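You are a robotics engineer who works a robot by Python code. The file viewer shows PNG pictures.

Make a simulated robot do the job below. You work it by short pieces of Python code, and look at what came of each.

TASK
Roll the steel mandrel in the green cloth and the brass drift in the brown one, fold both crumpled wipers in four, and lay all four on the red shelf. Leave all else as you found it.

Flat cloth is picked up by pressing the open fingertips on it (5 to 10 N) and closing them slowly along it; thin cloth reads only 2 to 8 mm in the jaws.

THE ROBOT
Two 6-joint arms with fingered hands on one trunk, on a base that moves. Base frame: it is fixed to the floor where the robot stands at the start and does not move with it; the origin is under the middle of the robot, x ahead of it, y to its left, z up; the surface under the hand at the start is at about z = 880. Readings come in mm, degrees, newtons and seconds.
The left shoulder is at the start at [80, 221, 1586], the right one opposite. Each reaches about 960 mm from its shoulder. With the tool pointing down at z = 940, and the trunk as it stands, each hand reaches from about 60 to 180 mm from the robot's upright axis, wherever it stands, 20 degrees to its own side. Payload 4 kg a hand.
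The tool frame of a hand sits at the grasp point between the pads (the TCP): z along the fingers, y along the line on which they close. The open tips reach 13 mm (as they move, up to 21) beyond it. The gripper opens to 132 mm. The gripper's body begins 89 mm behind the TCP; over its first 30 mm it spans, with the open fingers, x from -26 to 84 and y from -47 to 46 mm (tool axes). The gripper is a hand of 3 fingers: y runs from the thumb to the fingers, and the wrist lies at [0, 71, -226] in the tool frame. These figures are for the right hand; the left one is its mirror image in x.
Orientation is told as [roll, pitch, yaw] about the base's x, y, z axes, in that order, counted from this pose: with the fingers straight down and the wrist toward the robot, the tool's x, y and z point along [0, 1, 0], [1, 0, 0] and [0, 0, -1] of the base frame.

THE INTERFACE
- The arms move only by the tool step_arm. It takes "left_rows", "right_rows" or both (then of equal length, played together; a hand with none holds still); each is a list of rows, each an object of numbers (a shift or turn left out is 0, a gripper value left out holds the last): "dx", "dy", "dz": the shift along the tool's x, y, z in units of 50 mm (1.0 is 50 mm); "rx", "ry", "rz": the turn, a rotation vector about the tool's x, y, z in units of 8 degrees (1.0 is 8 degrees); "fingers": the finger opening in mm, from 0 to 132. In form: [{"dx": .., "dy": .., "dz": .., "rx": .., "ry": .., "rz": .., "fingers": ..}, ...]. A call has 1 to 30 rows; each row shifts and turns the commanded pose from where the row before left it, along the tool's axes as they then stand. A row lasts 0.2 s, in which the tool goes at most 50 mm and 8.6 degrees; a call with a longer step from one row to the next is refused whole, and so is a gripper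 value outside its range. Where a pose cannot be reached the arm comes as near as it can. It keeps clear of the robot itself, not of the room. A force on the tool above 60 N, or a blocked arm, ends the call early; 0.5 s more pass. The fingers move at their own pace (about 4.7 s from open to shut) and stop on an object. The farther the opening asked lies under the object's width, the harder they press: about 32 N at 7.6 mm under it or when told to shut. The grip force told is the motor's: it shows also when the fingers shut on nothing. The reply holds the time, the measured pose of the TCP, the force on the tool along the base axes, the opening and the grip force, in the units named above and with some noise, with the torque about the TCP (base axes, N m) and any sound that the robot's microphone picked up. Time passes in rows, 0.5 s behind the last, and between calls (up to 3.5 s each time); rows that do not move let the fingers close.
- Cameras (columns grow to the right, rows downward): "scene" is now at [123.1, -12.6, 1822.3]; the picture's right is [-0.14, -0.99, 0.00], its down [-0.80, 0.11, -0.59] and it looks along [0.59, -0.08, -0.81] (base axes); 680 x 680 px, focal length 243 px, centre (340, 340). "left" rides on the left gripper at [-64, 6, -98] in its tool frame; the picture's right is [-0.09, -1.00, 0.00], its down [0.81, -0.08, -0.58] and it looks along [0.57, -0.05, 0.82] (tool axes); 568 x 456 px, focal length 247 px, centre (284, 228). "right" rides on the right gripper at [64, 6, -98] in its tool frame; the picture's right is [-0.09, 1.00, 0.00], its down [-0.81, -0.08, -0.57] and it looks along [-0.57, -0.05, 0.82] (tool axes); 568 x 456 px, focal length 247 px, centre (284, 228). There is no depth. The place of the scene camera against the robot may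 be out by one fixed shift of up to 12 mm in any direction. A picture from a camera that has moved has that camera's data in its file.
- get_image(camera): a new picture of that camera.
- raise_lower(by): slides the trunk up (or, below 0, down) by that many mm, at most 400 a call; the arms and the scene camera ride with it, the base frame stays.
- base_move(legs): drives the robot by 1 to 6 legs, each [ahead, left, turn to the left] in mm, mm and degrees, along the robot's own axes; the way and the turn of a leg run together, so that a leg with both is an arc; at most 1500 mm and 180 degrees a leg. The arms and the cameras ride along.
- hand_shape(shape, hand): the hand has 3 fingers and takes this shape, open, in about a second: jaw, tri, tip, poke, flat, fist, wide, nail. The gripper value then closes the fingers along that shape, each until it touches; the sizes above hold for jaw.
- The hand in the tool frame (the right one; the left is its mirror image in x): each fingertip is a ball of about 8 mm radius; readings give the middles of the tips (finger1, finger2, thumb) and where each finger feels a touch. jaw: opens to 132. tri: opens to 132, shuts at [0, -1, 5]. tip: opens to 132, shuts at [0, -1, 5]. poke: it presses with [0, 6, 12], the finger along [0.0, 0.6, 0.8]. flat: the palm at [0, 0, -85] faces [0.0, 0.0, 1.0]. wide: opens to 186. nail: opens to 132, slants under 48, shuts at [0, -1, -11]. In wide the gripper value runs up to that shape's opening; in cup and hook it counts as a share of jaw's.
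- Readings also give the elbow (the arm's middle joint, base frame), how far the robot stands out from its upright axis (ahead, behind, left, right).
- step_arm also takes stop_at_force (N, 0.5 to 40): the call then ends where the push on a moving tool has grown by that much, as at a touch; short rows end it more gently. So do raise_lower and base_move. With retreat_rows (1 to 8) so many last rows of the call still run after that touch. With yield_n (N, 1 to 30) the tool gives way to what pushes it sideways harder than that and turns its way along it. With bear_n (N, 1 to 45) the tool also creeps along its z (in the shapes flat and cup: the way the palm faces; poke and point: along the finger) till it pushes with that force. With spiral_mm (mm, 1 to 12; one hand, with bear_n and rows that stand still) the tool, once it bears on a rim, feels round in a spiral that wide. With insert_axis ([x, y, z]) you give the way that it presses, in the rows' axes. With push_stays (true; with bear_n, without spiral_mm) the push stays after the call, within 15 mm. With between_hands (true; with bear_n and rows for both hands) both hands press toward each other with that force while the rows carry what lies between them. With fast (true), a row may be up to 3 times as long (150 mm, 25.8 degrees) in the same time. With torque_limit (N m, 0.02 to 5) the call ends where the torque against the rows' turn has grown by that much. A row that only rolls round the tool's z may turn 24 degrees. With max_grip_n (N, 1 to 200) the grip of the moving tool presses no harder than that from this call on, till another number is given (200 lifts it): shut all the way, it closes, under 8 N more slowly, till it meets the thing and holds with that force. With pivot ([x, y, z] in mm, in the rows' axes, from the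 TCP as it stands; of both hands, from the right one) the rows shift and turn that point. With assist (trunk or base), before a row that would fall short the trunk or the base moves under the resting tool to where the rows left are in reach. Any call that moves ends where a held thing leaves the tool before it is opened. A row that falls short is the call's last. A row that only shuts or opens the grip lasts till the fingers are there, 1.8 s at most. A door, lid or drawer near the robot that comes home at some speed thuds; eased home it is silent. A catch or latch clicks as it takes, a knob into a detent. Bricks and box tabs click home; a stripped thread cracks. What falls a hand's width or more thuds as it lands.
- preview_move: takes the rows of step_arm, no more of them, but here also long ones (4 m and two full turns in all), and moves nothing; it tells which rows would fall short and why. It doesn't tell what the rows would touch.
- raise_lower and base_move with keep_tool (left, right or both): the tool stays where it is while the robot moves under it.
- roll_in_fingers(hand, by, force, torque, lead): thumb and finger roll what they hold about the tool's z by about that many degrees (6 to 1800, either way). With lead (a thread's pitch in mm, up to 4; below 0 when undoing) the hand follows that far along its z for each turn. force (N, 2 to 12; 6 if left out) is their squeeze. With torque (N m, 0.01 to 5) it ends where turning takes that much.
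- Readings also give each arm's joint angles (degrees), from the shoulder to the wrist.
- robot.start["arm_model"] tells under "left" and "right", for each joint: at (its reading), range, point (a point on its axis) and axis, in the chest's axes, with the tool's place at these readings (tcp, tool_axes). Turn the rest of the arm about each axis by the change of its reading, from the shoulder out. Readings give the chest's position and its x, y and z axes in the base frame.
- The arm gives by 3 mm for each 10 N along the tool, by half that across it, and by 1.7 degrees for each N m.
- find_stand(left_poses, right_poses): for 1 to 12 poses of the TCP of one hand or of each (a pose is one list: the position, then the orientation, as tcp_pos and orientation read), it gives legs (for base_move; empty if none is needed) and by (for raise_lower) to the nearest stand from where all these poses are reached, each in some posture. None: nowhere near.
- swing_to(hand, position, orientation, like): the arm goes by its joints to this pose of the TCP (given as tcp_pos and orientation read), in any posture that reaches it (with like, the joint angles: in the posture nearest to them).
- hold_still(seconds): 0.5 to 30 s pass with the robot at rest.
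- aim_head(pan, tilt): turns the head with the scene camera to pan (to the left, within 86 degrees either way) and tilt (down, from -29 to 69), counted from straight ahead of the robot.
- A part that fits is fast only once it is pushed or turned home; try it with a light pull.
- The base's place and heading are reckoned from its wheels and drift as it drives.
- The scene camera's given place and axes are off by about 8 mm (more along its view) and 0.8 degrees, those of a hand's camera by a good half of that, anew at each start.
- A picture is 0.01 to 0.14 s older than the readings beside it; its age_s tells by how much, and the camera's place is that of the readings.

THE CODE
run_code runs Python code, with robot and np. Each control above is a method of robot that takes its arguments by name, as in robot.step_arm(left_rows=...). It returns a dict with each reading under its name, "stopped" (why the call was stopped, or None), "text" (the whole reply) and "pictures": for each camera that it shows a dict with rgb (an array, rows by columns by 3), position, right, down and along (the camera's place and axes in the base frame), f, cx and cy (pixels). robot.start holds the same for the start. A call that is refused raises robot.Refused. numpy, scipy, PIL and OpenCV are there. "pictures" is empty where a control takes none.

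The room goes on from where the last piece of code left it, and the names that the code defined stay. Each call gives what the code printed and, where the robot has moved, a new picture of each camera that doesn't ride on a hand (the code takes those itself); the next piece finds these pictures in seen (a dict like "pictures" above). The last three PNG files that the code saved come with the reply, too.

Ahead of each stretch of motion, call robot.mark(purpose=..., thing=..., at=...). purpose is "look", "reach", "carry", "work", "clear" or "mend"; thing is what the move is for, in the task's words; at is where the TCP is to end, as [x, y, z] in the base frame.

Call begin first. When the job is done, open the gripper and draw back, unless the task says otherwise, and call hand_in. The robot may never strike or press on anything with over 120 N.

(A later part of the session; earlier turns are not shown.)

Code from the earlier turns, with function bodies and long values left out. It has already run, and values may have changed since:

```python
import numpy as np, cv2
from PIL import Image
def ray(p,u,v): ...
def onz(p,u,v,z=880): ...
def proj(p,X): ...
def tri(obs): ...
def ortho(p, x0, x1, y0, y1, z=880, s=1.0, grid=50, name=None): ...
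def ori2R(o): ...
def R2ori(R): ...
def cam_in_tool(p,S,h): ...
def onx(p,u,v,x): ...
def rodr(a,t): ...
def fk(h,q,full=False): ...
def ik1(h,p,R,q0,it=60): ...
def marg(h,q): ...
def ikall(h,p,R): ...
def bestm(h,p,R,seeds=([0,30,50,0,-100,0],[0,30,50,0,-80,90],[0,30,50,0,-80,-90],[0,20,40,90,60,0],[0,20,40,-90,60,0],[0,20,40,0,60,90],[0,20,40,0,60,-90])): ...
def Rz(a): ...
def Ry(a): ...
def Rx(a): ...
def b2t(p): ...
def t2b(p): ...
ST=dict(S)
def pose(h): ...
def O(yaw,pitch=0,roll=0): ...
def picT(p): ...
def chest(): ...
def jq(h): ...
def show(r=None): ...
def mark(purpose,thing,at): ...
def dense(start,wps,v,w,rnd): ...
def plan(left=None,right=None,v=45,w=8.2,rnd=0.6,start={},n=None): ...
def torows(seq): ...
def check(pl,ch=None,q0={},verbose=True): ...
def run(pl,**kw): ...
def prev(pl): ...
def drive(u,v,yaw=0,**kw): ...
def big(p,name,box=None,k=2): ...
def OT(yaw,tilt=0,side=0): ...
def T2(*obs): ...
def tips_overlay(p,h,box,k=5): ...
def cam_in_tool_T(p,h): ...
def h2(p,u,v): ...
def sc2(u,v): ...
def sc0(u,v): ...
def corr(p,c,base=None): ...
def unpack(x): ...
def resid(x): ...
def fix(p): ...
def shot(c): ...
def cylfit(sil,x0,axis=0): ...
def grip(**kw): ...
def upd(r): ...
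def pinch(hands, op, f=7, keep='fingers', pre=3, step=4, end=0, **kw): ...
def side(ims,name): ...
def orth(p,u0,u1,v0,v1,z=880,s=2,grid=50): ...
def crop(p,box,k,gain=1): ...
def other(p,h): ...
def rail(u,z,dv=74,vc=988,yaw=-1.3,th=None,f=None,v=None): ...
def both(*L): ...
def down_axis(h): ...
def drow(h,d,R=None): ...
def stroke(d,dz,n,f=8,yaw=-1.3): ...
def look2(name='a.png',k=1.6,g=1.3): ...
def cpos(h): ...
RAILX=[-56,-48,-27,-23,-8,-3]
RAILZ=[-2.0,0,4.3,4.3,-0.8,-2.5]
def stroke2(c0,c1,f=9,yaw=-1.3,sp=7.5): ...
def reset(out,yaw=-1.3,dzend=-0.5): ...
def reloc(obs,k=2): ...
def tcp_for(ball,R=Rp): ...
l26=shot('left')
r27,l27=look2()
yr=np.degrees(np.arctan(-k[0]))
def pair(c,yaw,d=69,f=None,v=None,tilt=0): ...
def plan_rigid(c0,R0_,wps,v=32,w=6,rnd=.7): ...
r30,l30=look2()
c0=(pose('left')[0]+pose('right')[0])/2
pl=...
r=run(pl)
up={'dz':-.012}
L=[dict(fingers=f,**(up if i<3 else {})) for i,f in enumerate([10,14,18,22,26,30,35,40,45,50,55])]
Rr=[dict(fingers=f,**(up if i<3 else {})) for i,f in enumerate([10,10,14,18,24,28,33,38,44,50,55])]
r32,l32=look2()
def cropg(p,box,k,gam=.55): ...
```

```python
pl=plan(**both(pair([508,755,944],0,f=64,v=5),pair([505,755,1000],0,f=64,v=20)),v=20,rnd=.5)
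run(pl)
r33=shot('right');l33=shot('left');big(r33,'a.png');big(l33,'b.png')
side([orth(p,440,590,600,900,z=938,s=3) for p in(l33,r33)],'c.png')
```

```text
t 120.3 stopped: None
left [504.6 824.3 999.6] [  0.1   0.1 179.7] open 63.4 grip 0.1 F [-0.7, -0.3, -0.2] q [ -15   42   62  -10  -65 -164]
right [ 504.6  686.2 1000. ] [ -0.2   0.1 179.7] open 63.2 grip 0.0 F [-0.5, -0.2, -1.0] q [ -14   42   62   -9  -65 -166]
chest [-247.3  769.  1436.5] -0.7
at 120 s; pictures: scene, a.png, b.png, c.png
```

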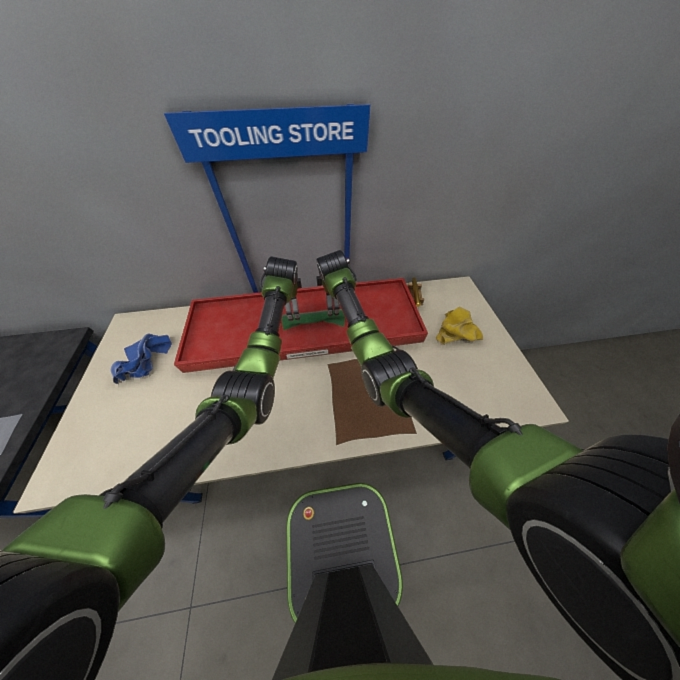

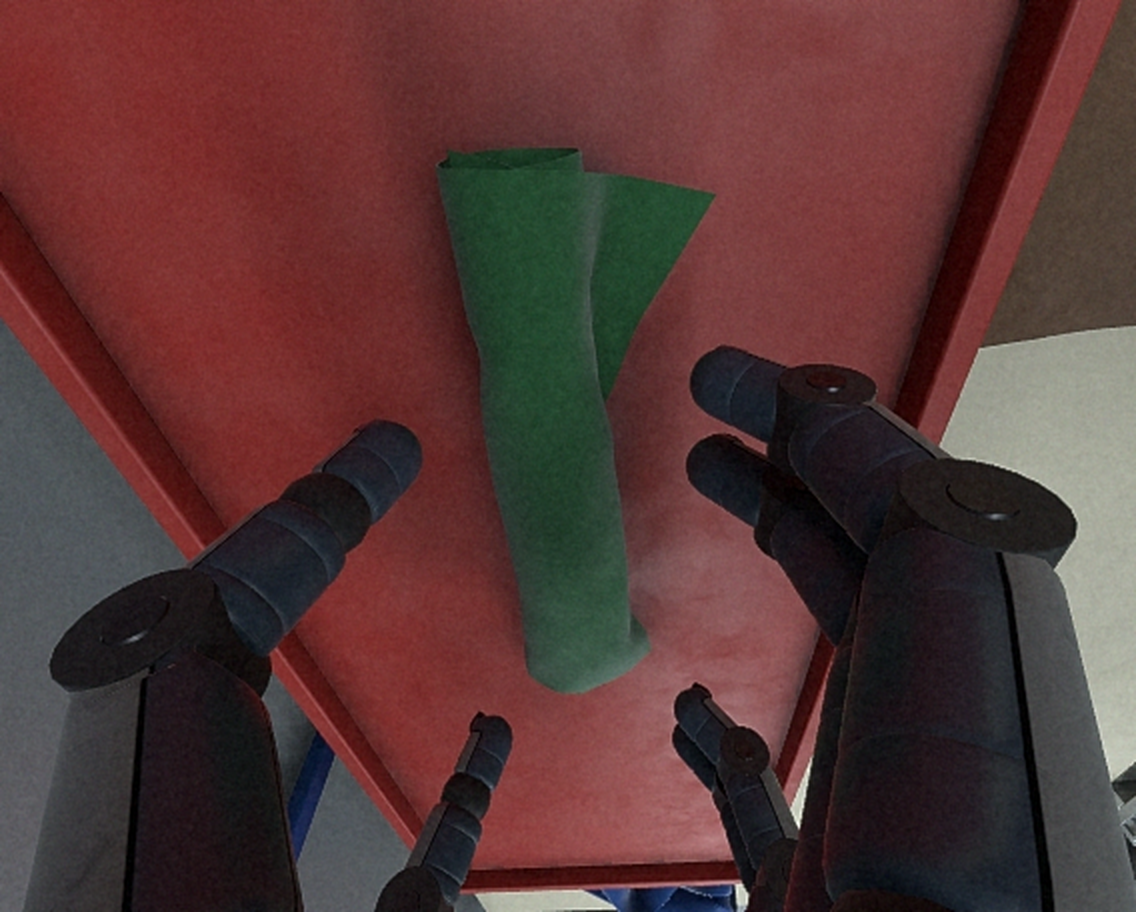

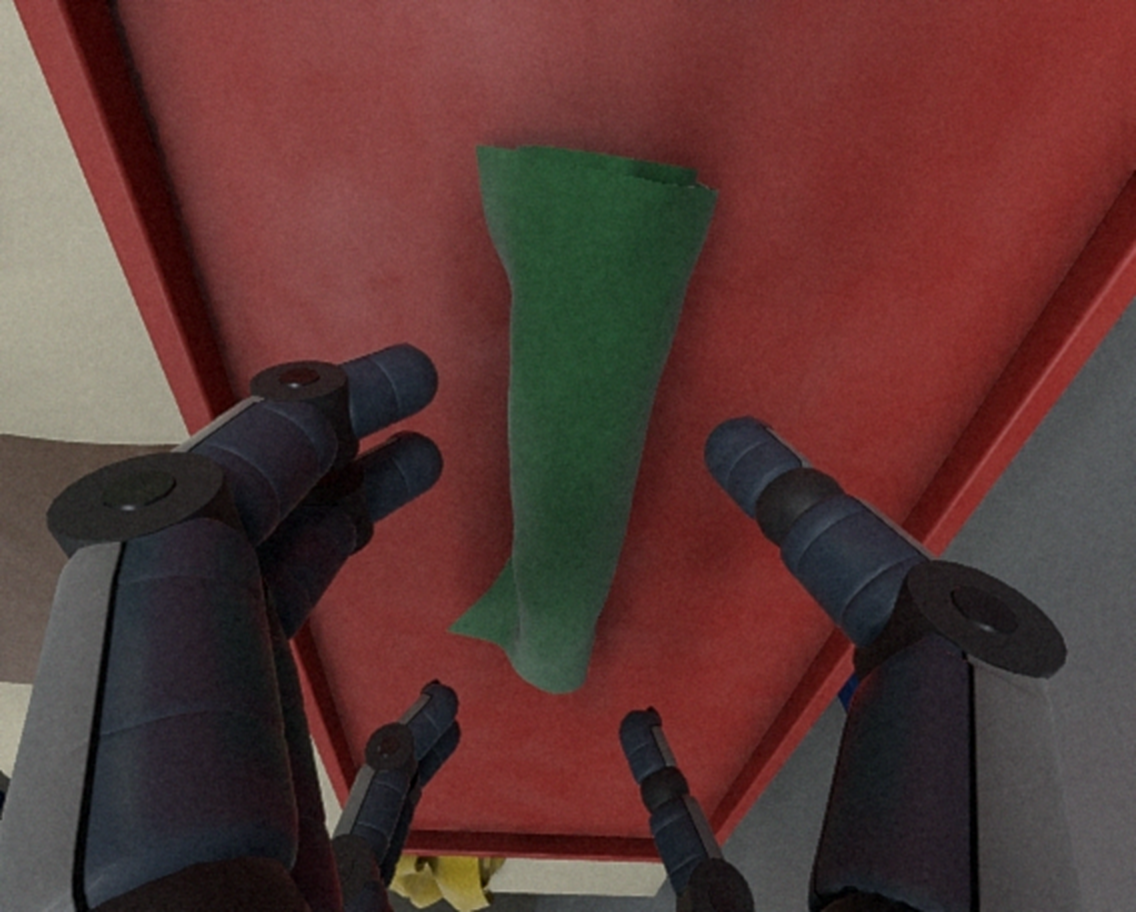

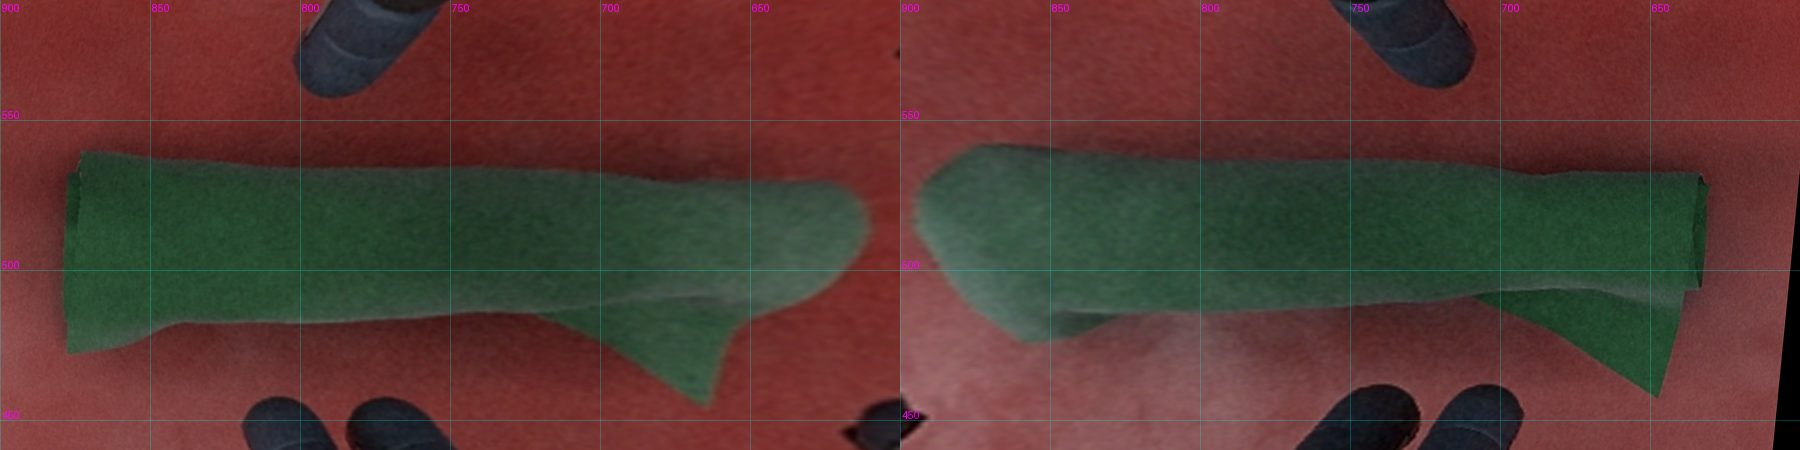

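```python
mark('mend','green cloth',[516,685,978])
drive(-160,755,keep_tool='both')
r34=shot('right');l34=shot('left')
ZS=925.3
pl=plan(**both(rail(505,1003,vc=755,yaw=0,dv=72,th=25,f=35),rail(516,1000,vc=755,yaw=0,dv=72,f=14),rail(517,985,vc=755,yaw=0,dv=72,v=10)),v=30);q=check(pl)
st={h:pl[h][-1][:2] for h in pl}
check(plan(**both(rail(675,978,vc=755,yaw=0,dv=72)),start=st),q0=q)
side([orth(p,440,590,600,900,z=938,s=3) for p in(l34,r34)],'c.png')
```

```text
t 123.0 stopped: None
left [ 502.9  822.3 1000.7] [  0.2   0.2 179.7] open 63.4 grip 0.1 F [0.3, -0.7, 1.0] q [ -17   27   87  -11  -76 -164]
right [ 503.   683.8 1000.7] [ -0.2   0.3 179.8] open 63.2 grip 0.1 F [0.7, -0.5, -0.4] q [ -16   27   87  -11  -75 -164]
chest [-158.6  756.4 1436.4] -0.2
base [-163.9  757.9    0. ]
left rows 12 err 0.0 margin 7.7 jump 26 qend [ -22    3   89 -109  -23  -73] wrist [ 287.  827. 1036.]
right rows 12 err 0.0 margin 7.6 jump 26 qend [ -22    3   88 -110  -23  -72] wrist [ 287.  683. 1036.]
arm gap 139
left rows 7 err 0.0 margin 22.7 jump 11 qend [ -16   30   49 -141  -26  -38] wrist [ 445.  827. 1029.]
right rows 7 err 0.0 margin 22.0 jump 11 qend [ -16   30   48 -142  -26  -38] wrist [ 445.  683. 1028.]
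arm gap 144
at 123 s; pictures: scene, c.png
```

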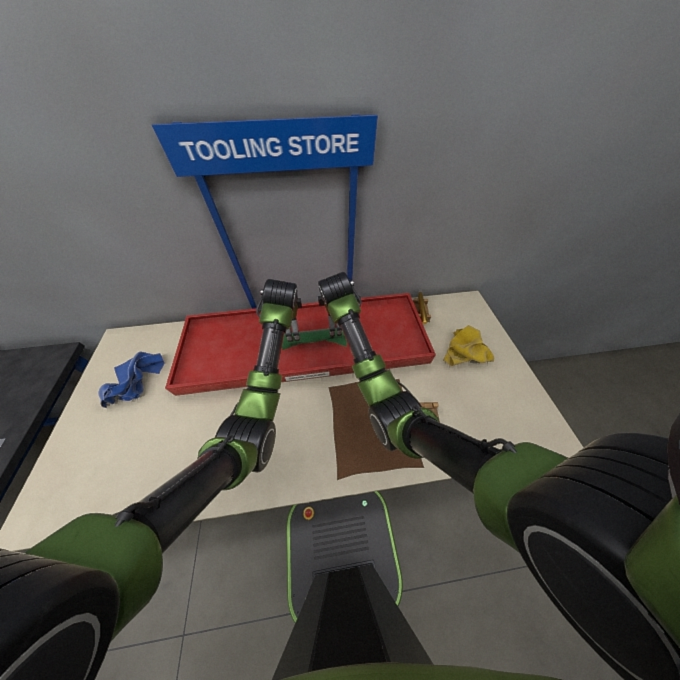

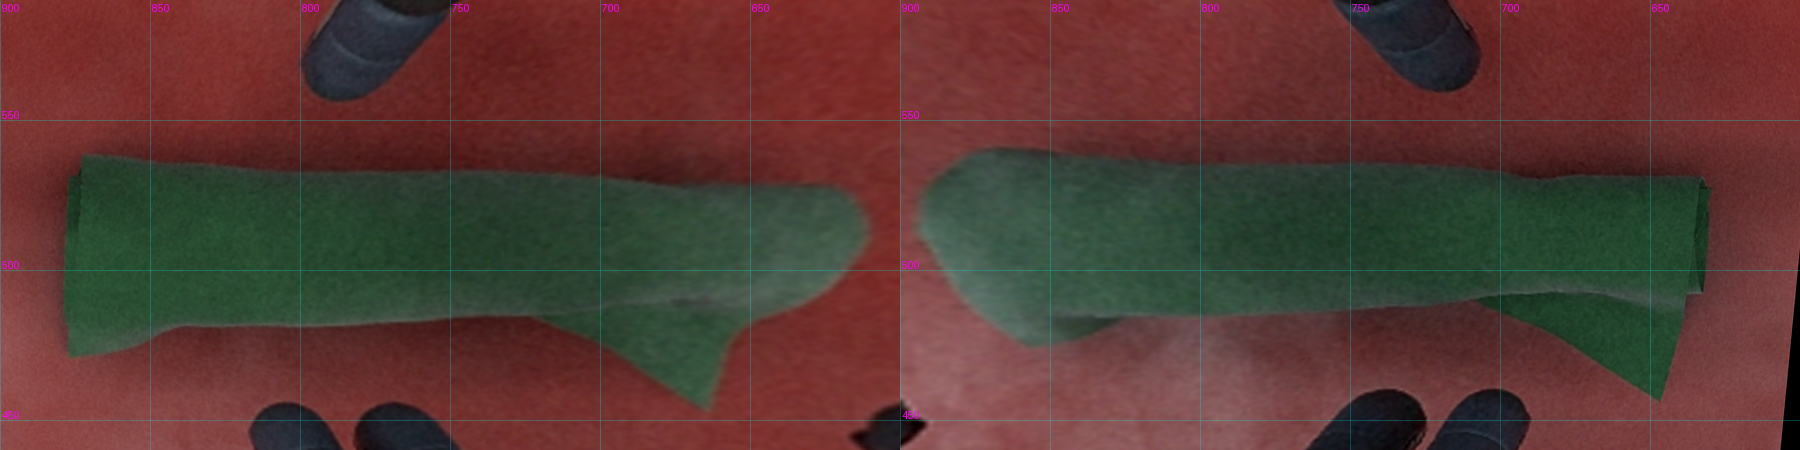

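```python
pl=plan(**both(rail(505,1005,vc=754,yaw=0,dv=72,th=25,f=35),rail(516,1000,vc=754,yaw=0,dv=72,f=14),rail(517,979,vc=754,yaw=0,dv=72,v=10)),v=30,w=6.5)
run(pl)
r=robot.step_arm(left_rows=[{}]*4,right_rows=[{}]*4,bear_n=8,insert_axis=down_axis('right'));show(r)
print(cpos('left'),cpos('right'),ST['left_torque'],ST['right_torque'])
r35,l35=look2()
```

```text
t 127.2 stopped: None
left [517.5 825.7 978. ] [   0.4   58.7 -179.8] open 13.4 grip 0.1 F [-0.9, -1.9, 4.8] q [ -22    3   89 -109  -23  -73]
right [517.7 682.  978.5] [ -0.3  58.8 179.8] open 14.4 grip 0.0 F [-0.8, -1.7, 3.4] q [ -22    3   89 -109  -23  -72]
chest [-160.3  756.1 1436.5] -0.2
t 128.8 stopped: None
left [517.5 825.7 977. ] [   0.3   58.7 -179.8] open 12.3 grip 0.0 F [-1.6, -1.8, 7.9] q [ -22    3   89 -109  -23  -72]
right [516.9 682.  977. ] [ -0.5  58.8 179.7] open 14.6 grip 0.0 F [-1.7, -1.3, 7.6] q [ -22    3   89 -110  -23  -72]
chest [-161.8  756.1 1436.6] -0.2
None None [0.19, 0.55, 0.27] [0.1, 0.21, 0.19]
at 129 s; pictures: scene, a.png
```

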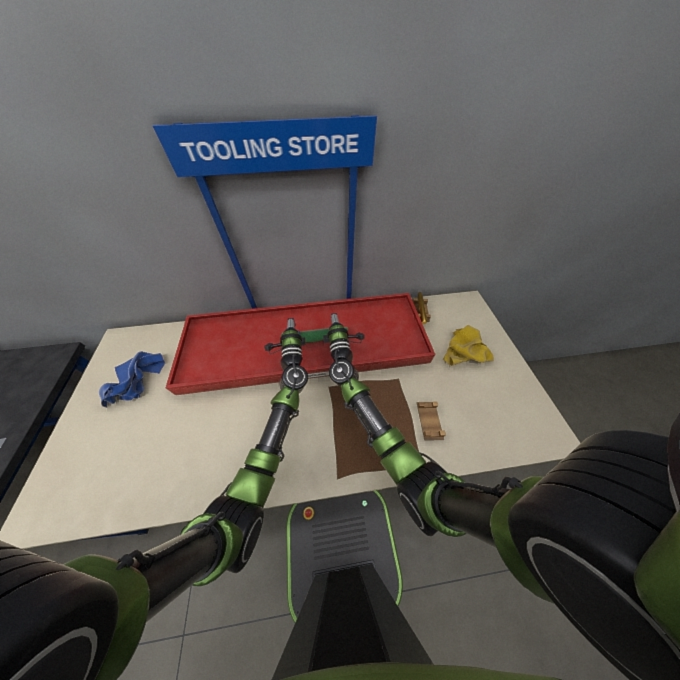

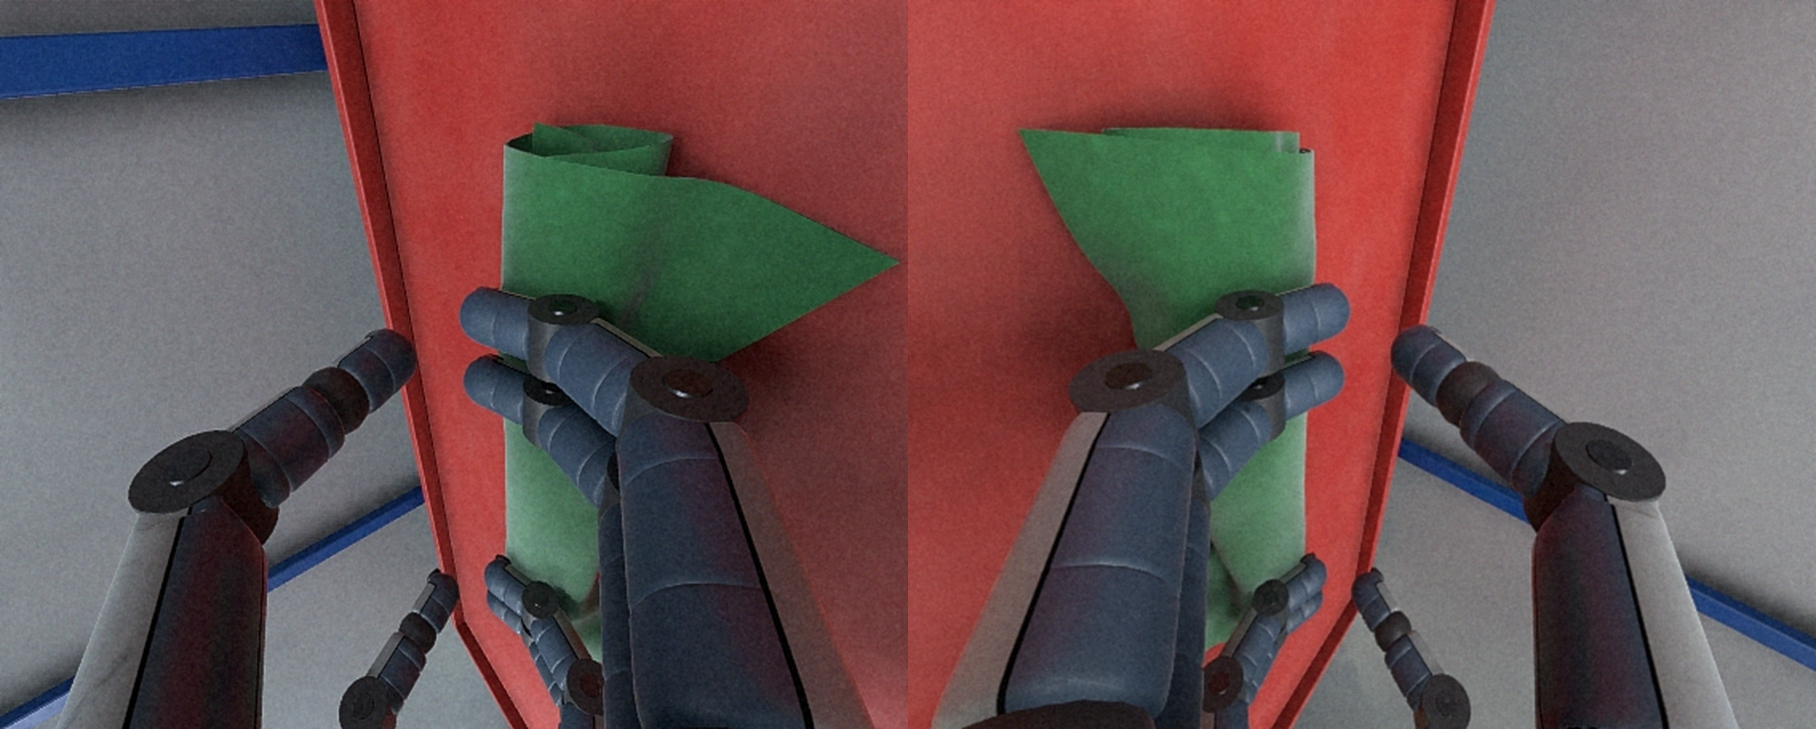

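```python
def stroke2(c0,c1,f=9,yaw=-1.3,sp=7.5):
    d=2*(c1-c0)*1.04;n=max(3,int(np.ceil(abs(d)/sp)));s=np.linspace(0,1,n+1)
    z=np.interp(c0+(c1-c0)*s,RAILX,RAILZ);rows={}
    for h in('left','right'): rows[h+'_rows']=[drow(h,Rz(yaw)@np.array([-d/n,0,z[i+1]-z[i]])) for i in range(n)]
    r=robot.step_arm(**rows,bear_n=f,insert_axis=down_axis('right'));show(r)
    print('contacts',cpos('left'),cpos('right'),ST['left_torque'],ST['right_torque']);return r
mark('mend','green cloth',[603,682,977])
stroke2(-12,-53,yaw=0)
r36,l36=look2()
side([orth(p,460,660,600,900,z=938,s=3) for p in(l36,r36)],'c.png')
```

```text
t 131.9 stopped: None
left [603.5 826.2 978.8] [ -0.1  58.7 179.9] open 14.2 grip 0.1 F [-0.8, -2.0, 7.3] q [ -18   16   72 -121  -21  -60]
right [603.5 681.8 979.8] [ -0.7  58.5 179.4] open 15.3 grip 0.1 F [0.5, -0.2, 7.6] q [ -18   16   73 -120  -20  -61]
chest [-160.6  756.2 1436.5] -0.2
contacts None None [0.18, 0.54, 0.27] [0.14, 0.37, 0.09]
at 132 s; pictures: scene, a.png, c.png
```

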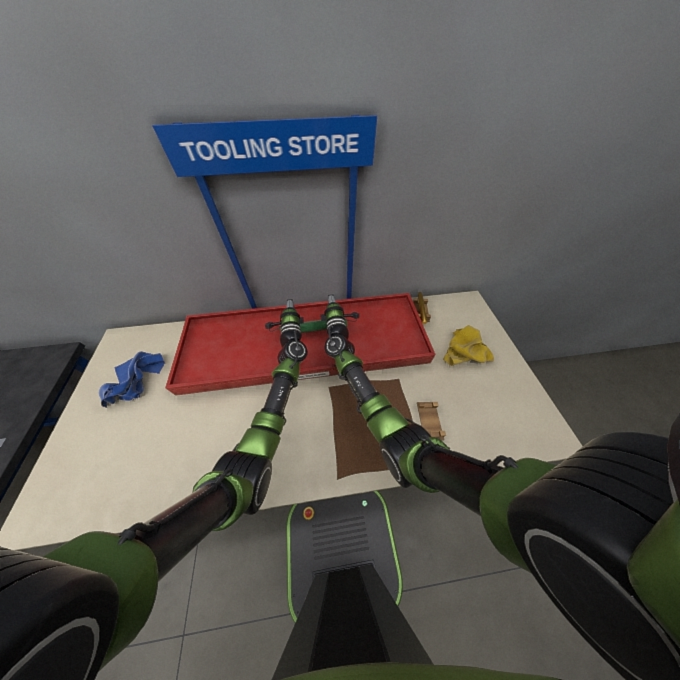

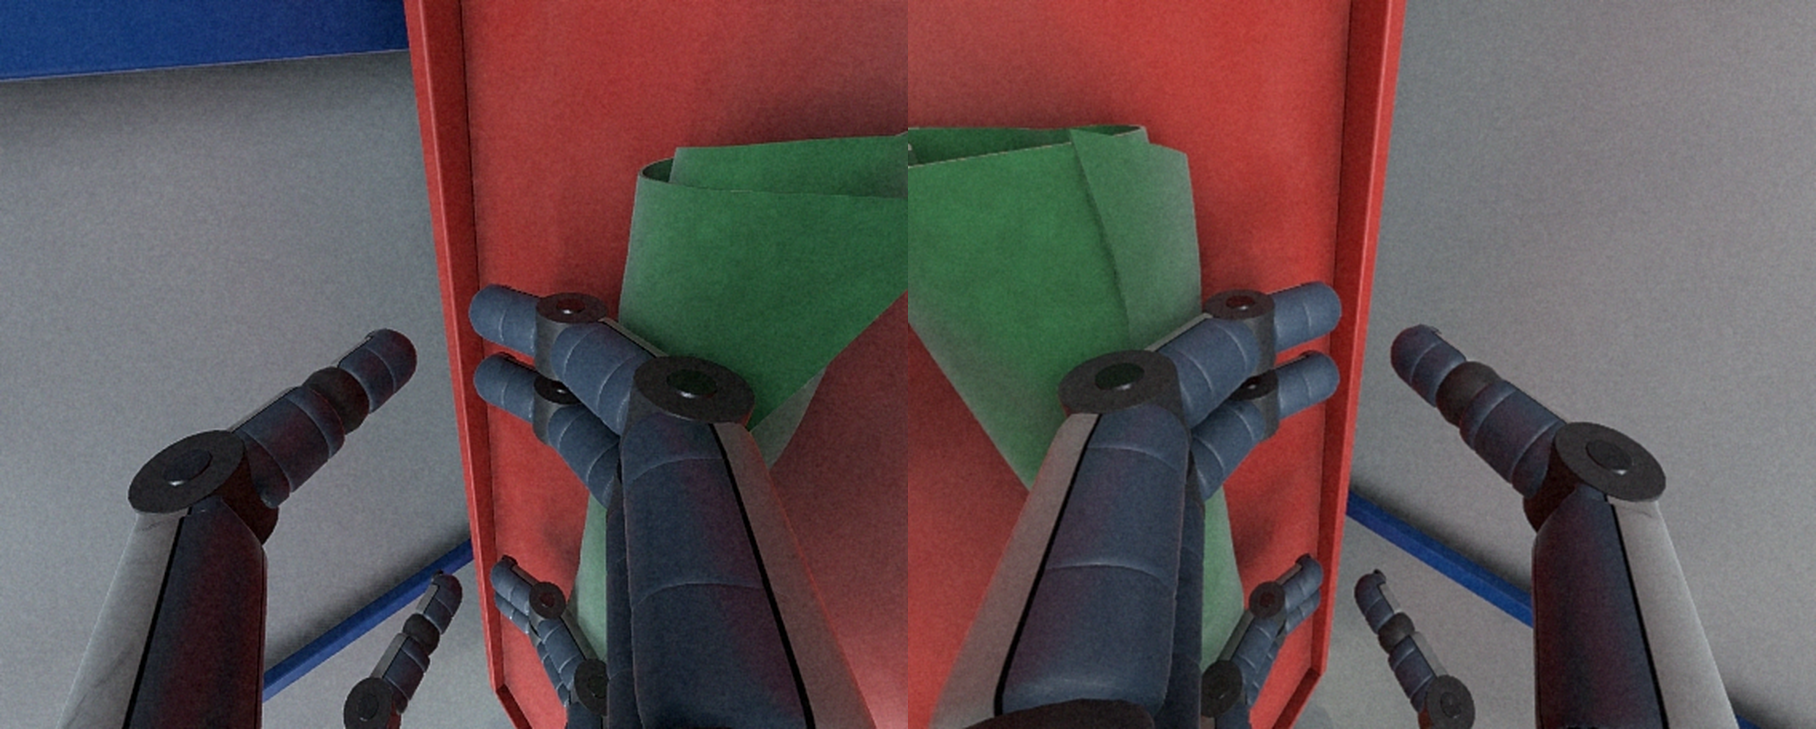

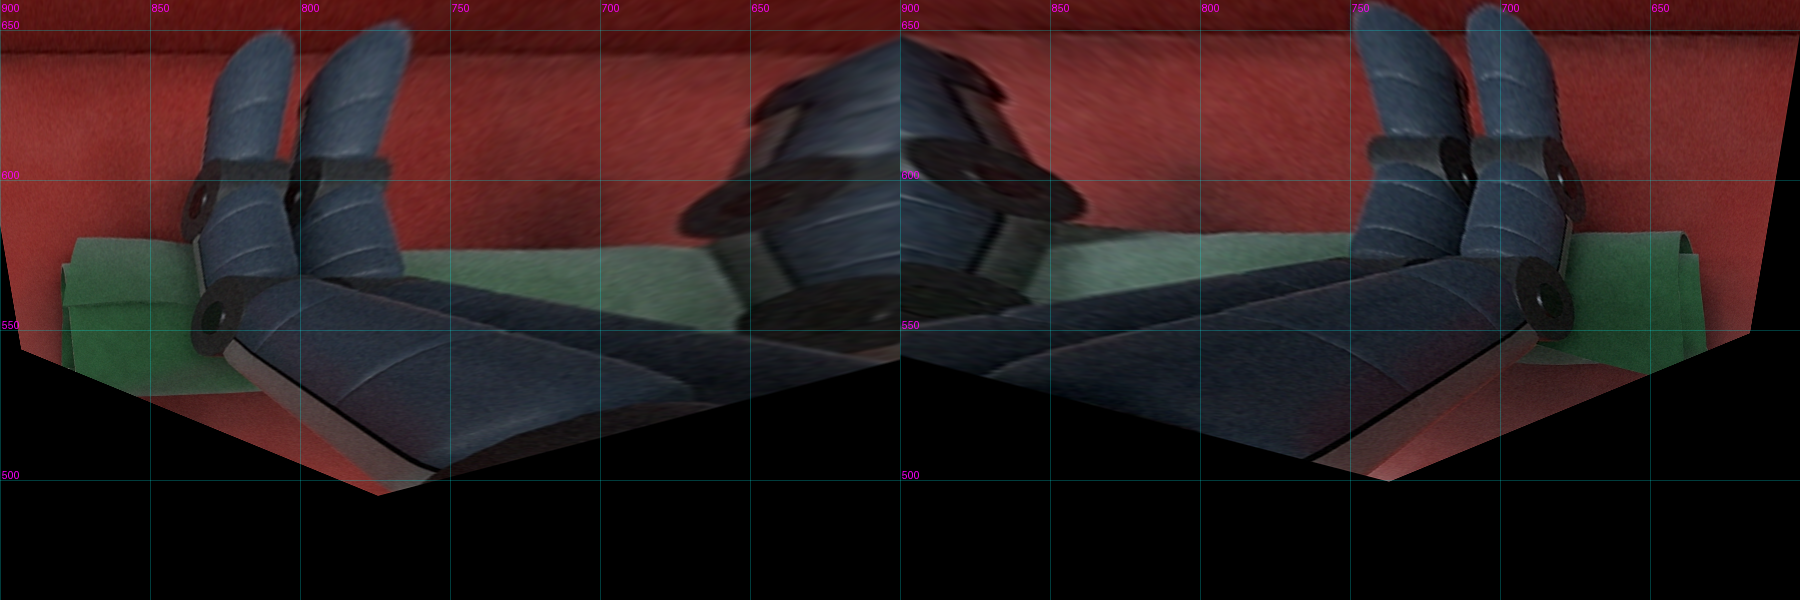

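```python
reset(-42,yaw=0,dzend=-1.5)
mark('mend','green cloth',[660,682,977])
stroke2(-7,-54,yaw=0)
r37,l37=look2()
side([orth(p,500,700,600,900,z=938,s=3) for p in(l37,r37)],'c.png')
```

```text
t 135.6 stopped: None
left [561.5 826.1 977.4] [ -0.1  59.  179.9] open 12.7 grip 0.1 F [-1.0, -1.7, 6.7] q [ -20    9   81 -116  -22  -66]
right [560.7 682.  978.5] [ -0.4  59.  179.7] open 13.8 grip 0.0 F [-1.1, -1.3, 8.7] q [ -20    9   81 -115  -22  -66]
chest [-161.3  756.2 1436.6] -0.2
contacts [548.7 837.7 952. ] None [0.26, 0.57, 0.33] [0.06, 0.25, 0.11]
t 139.1 stopped: None
left [659.4 825.6 977.4] [  0.   58.7 179.9] open 13.1 grip 0.1 F [-1.0, -1.1, 7.3] q [ -16   26   57 -134  -23  -46]
right [659.  682.3 977.9] [ -0.6  58.5 179.6] open 14.0 grip 0.1 F [-0.3, -1.4, 7.8] q [ -16   26   58 -134  -22  -46]
chest [-160.1  756.3 1436.5] -0.2
contacts None [599.4 693.3 953.2] [0.17, 0.64, 0.2] [0.13, 0.43, 0.17]
at 139 s; pictures: scene, a.png, c.png
```

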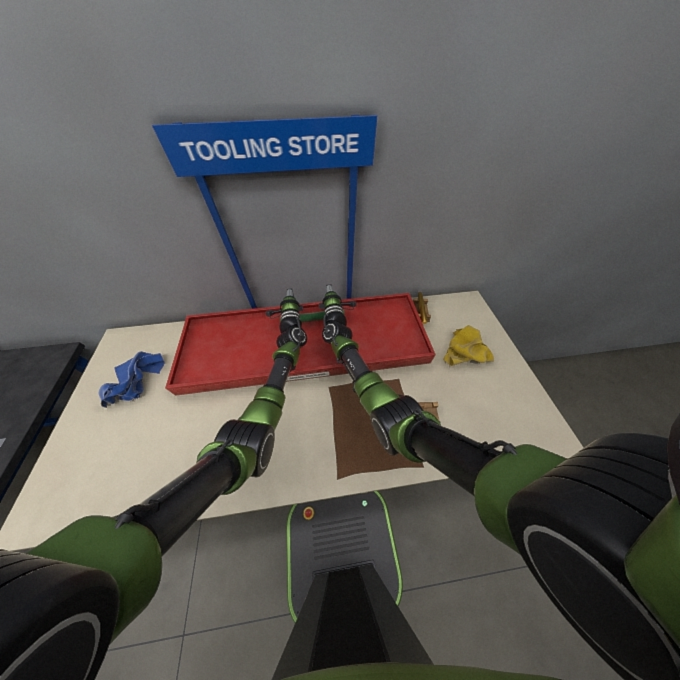

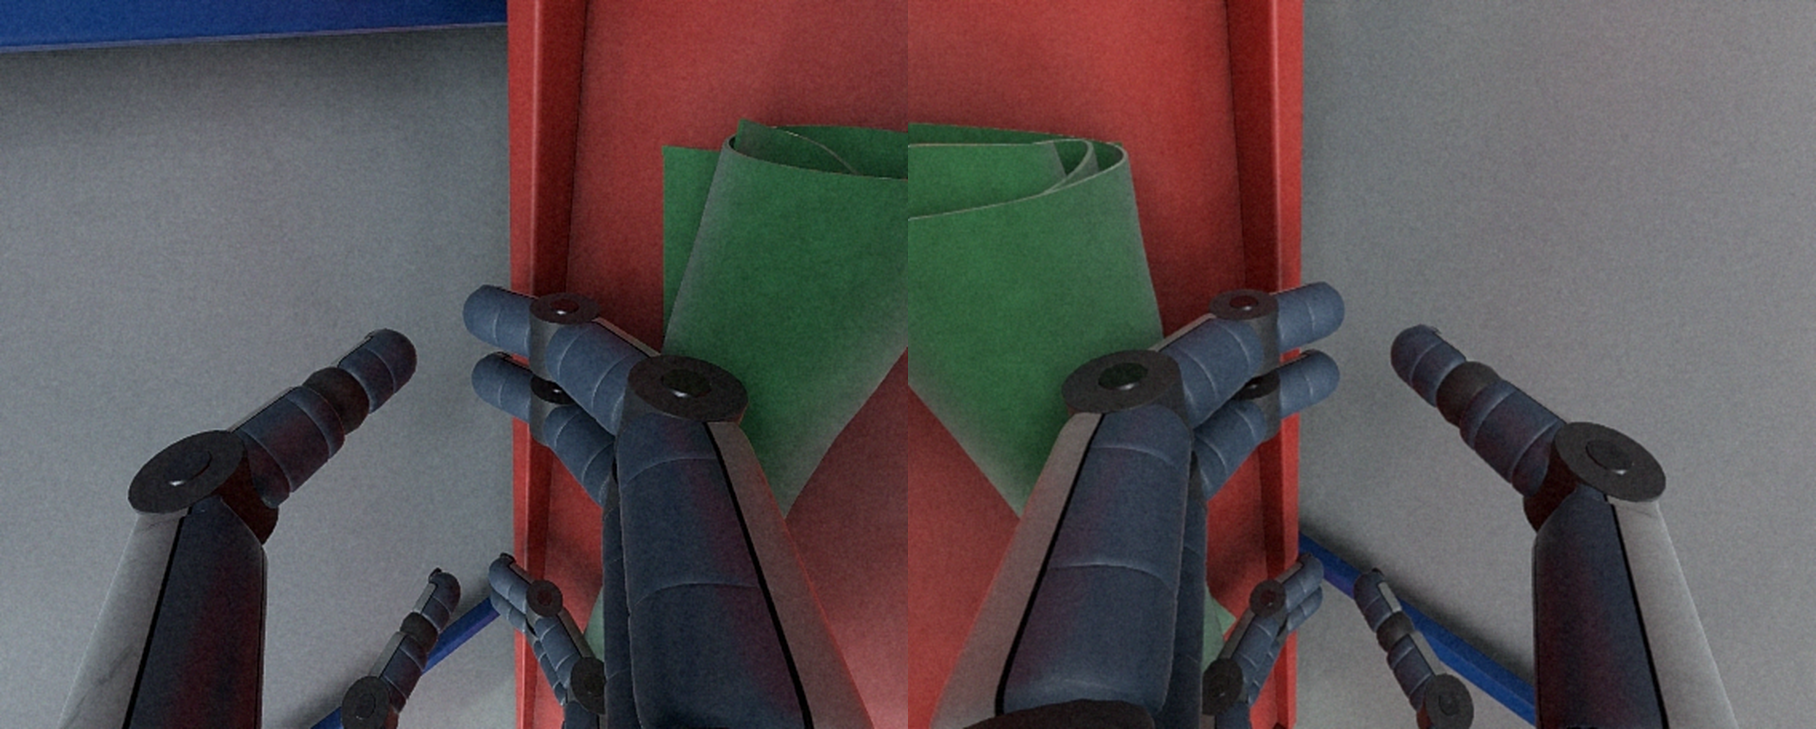

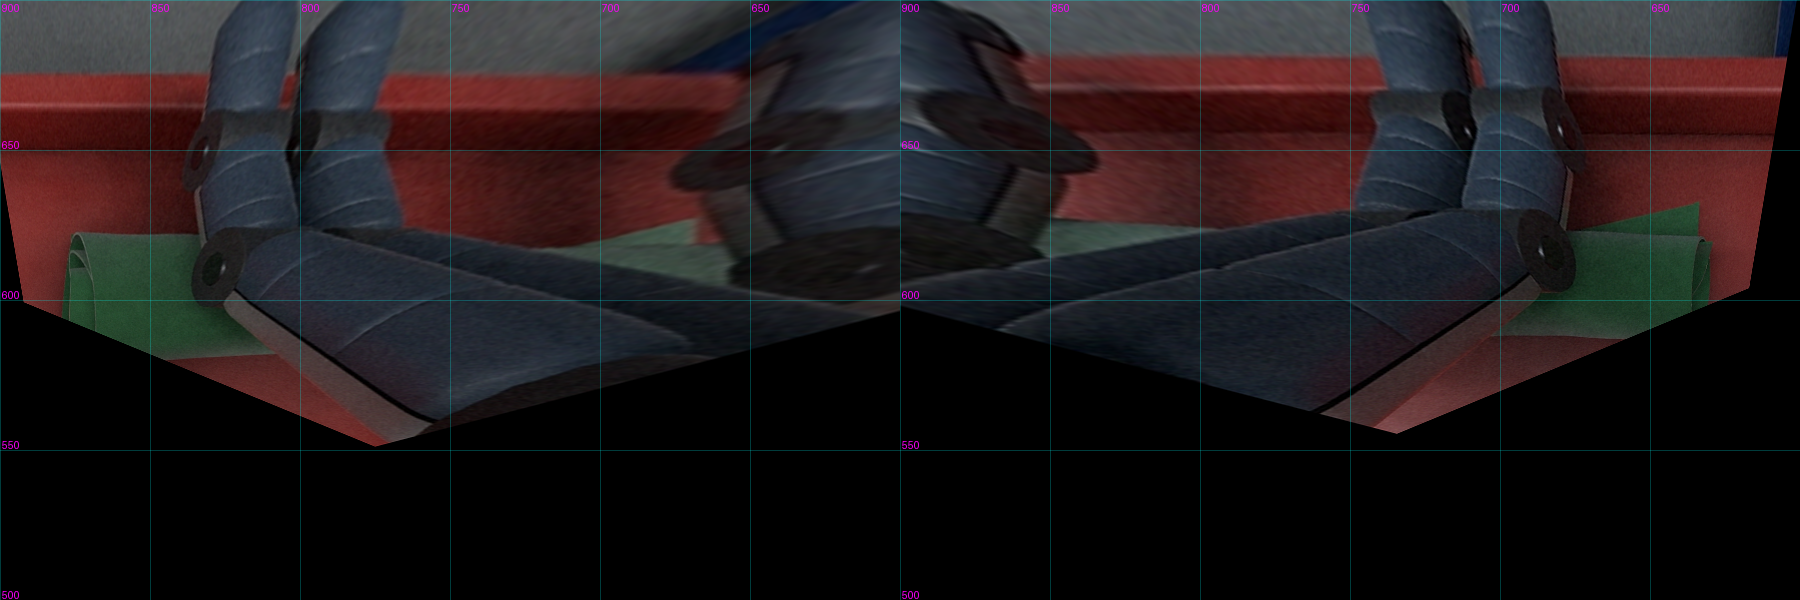

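```python
reset(-40,yaw=0,dzend=2.5)
stroke2(-20,-42,yaw=0)
r38,l38=look2()
mark('clear','green cloth',[560,682,1040])
pL,pR=pose('left')[0],pose('right')[0]
pl=plan(**both(rail(pL[0],pL[2]+14,vc=754,yaw=0,dv=72,v=6),rail(600,1035,vc=754,yaw=0,dv=85,th=35,f=45)),v=25,w=6)
run(pl)
r39=shot('right');l39=shot('left');side([crop(r39,(0,0,568,456),1.6,1.3),crop(l39,(0,0,568,456),1.6,1.3)],'b.png')
side([orth(p,500,700,600,900,z=938,s=3) for p in(l39,r39)],'c.png')
```

```text
t 142.8 stopped: None
left [619.  826.  980.7] [ -0.2  59.  179.8] open 12.3 grip 0.1 F [-0.1, -1.5, 7.7] q [ -18   18   69 -124  -22  -57]
right [618.4 681.8 981.9] [ -0.3  58.8 179.8] open 14.4 grip 0.0 F [-1.9, -2.7, 10.6] q [ -17   18   69 -124  -21  -57]
chest [-161.4  756.2 1436.6] -0.2
contacts None [597.2 693.8 951.7] [0.26, 0.6, 0.31] [0.14, 0.38, 0.31]
t 144.9 stopped: None
left [665.6 826.1 980.7] [ -0.2  58.8 179.8] open 14.2 grip 0.1 F [-0.4, -2.2, 9.5] q [ -16   27   56 -135  -23  -46]
right [665.2 682.  980.9] [ -0.5  58.7 179.7] open 14.6 grip 0.0 F [-0.1, -0.9, 7.8] q [ -16   27   56 -135  -22  -45]
chest [-160.1  756.1 1436.5] -0.2
contacts [622.5 814.1 951.9] None [0.21, 0.65, 0.34] [0.11, 0.37, 0.16]
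t 147.7 stopped: None
left [ 599.   839.2 1031.1] [   0.1   35.2 -179.7] open 43.2 grip 0.1 F [0.0, -1.5, 1.6] q [ -16   22   87  -26  -37 -154]
right [ 599.2  669.3 1031.2] [  0.4  35.3 180. ] open 44.1 grip 0.1 F [0.2, -0.4, 0.0] q [ -16   22   87  -26  -37 -155]
chest [-158.3  756.2 1436.5] -0.2
at 148 s; pictures: scene, a.png, b.png, c.png
```

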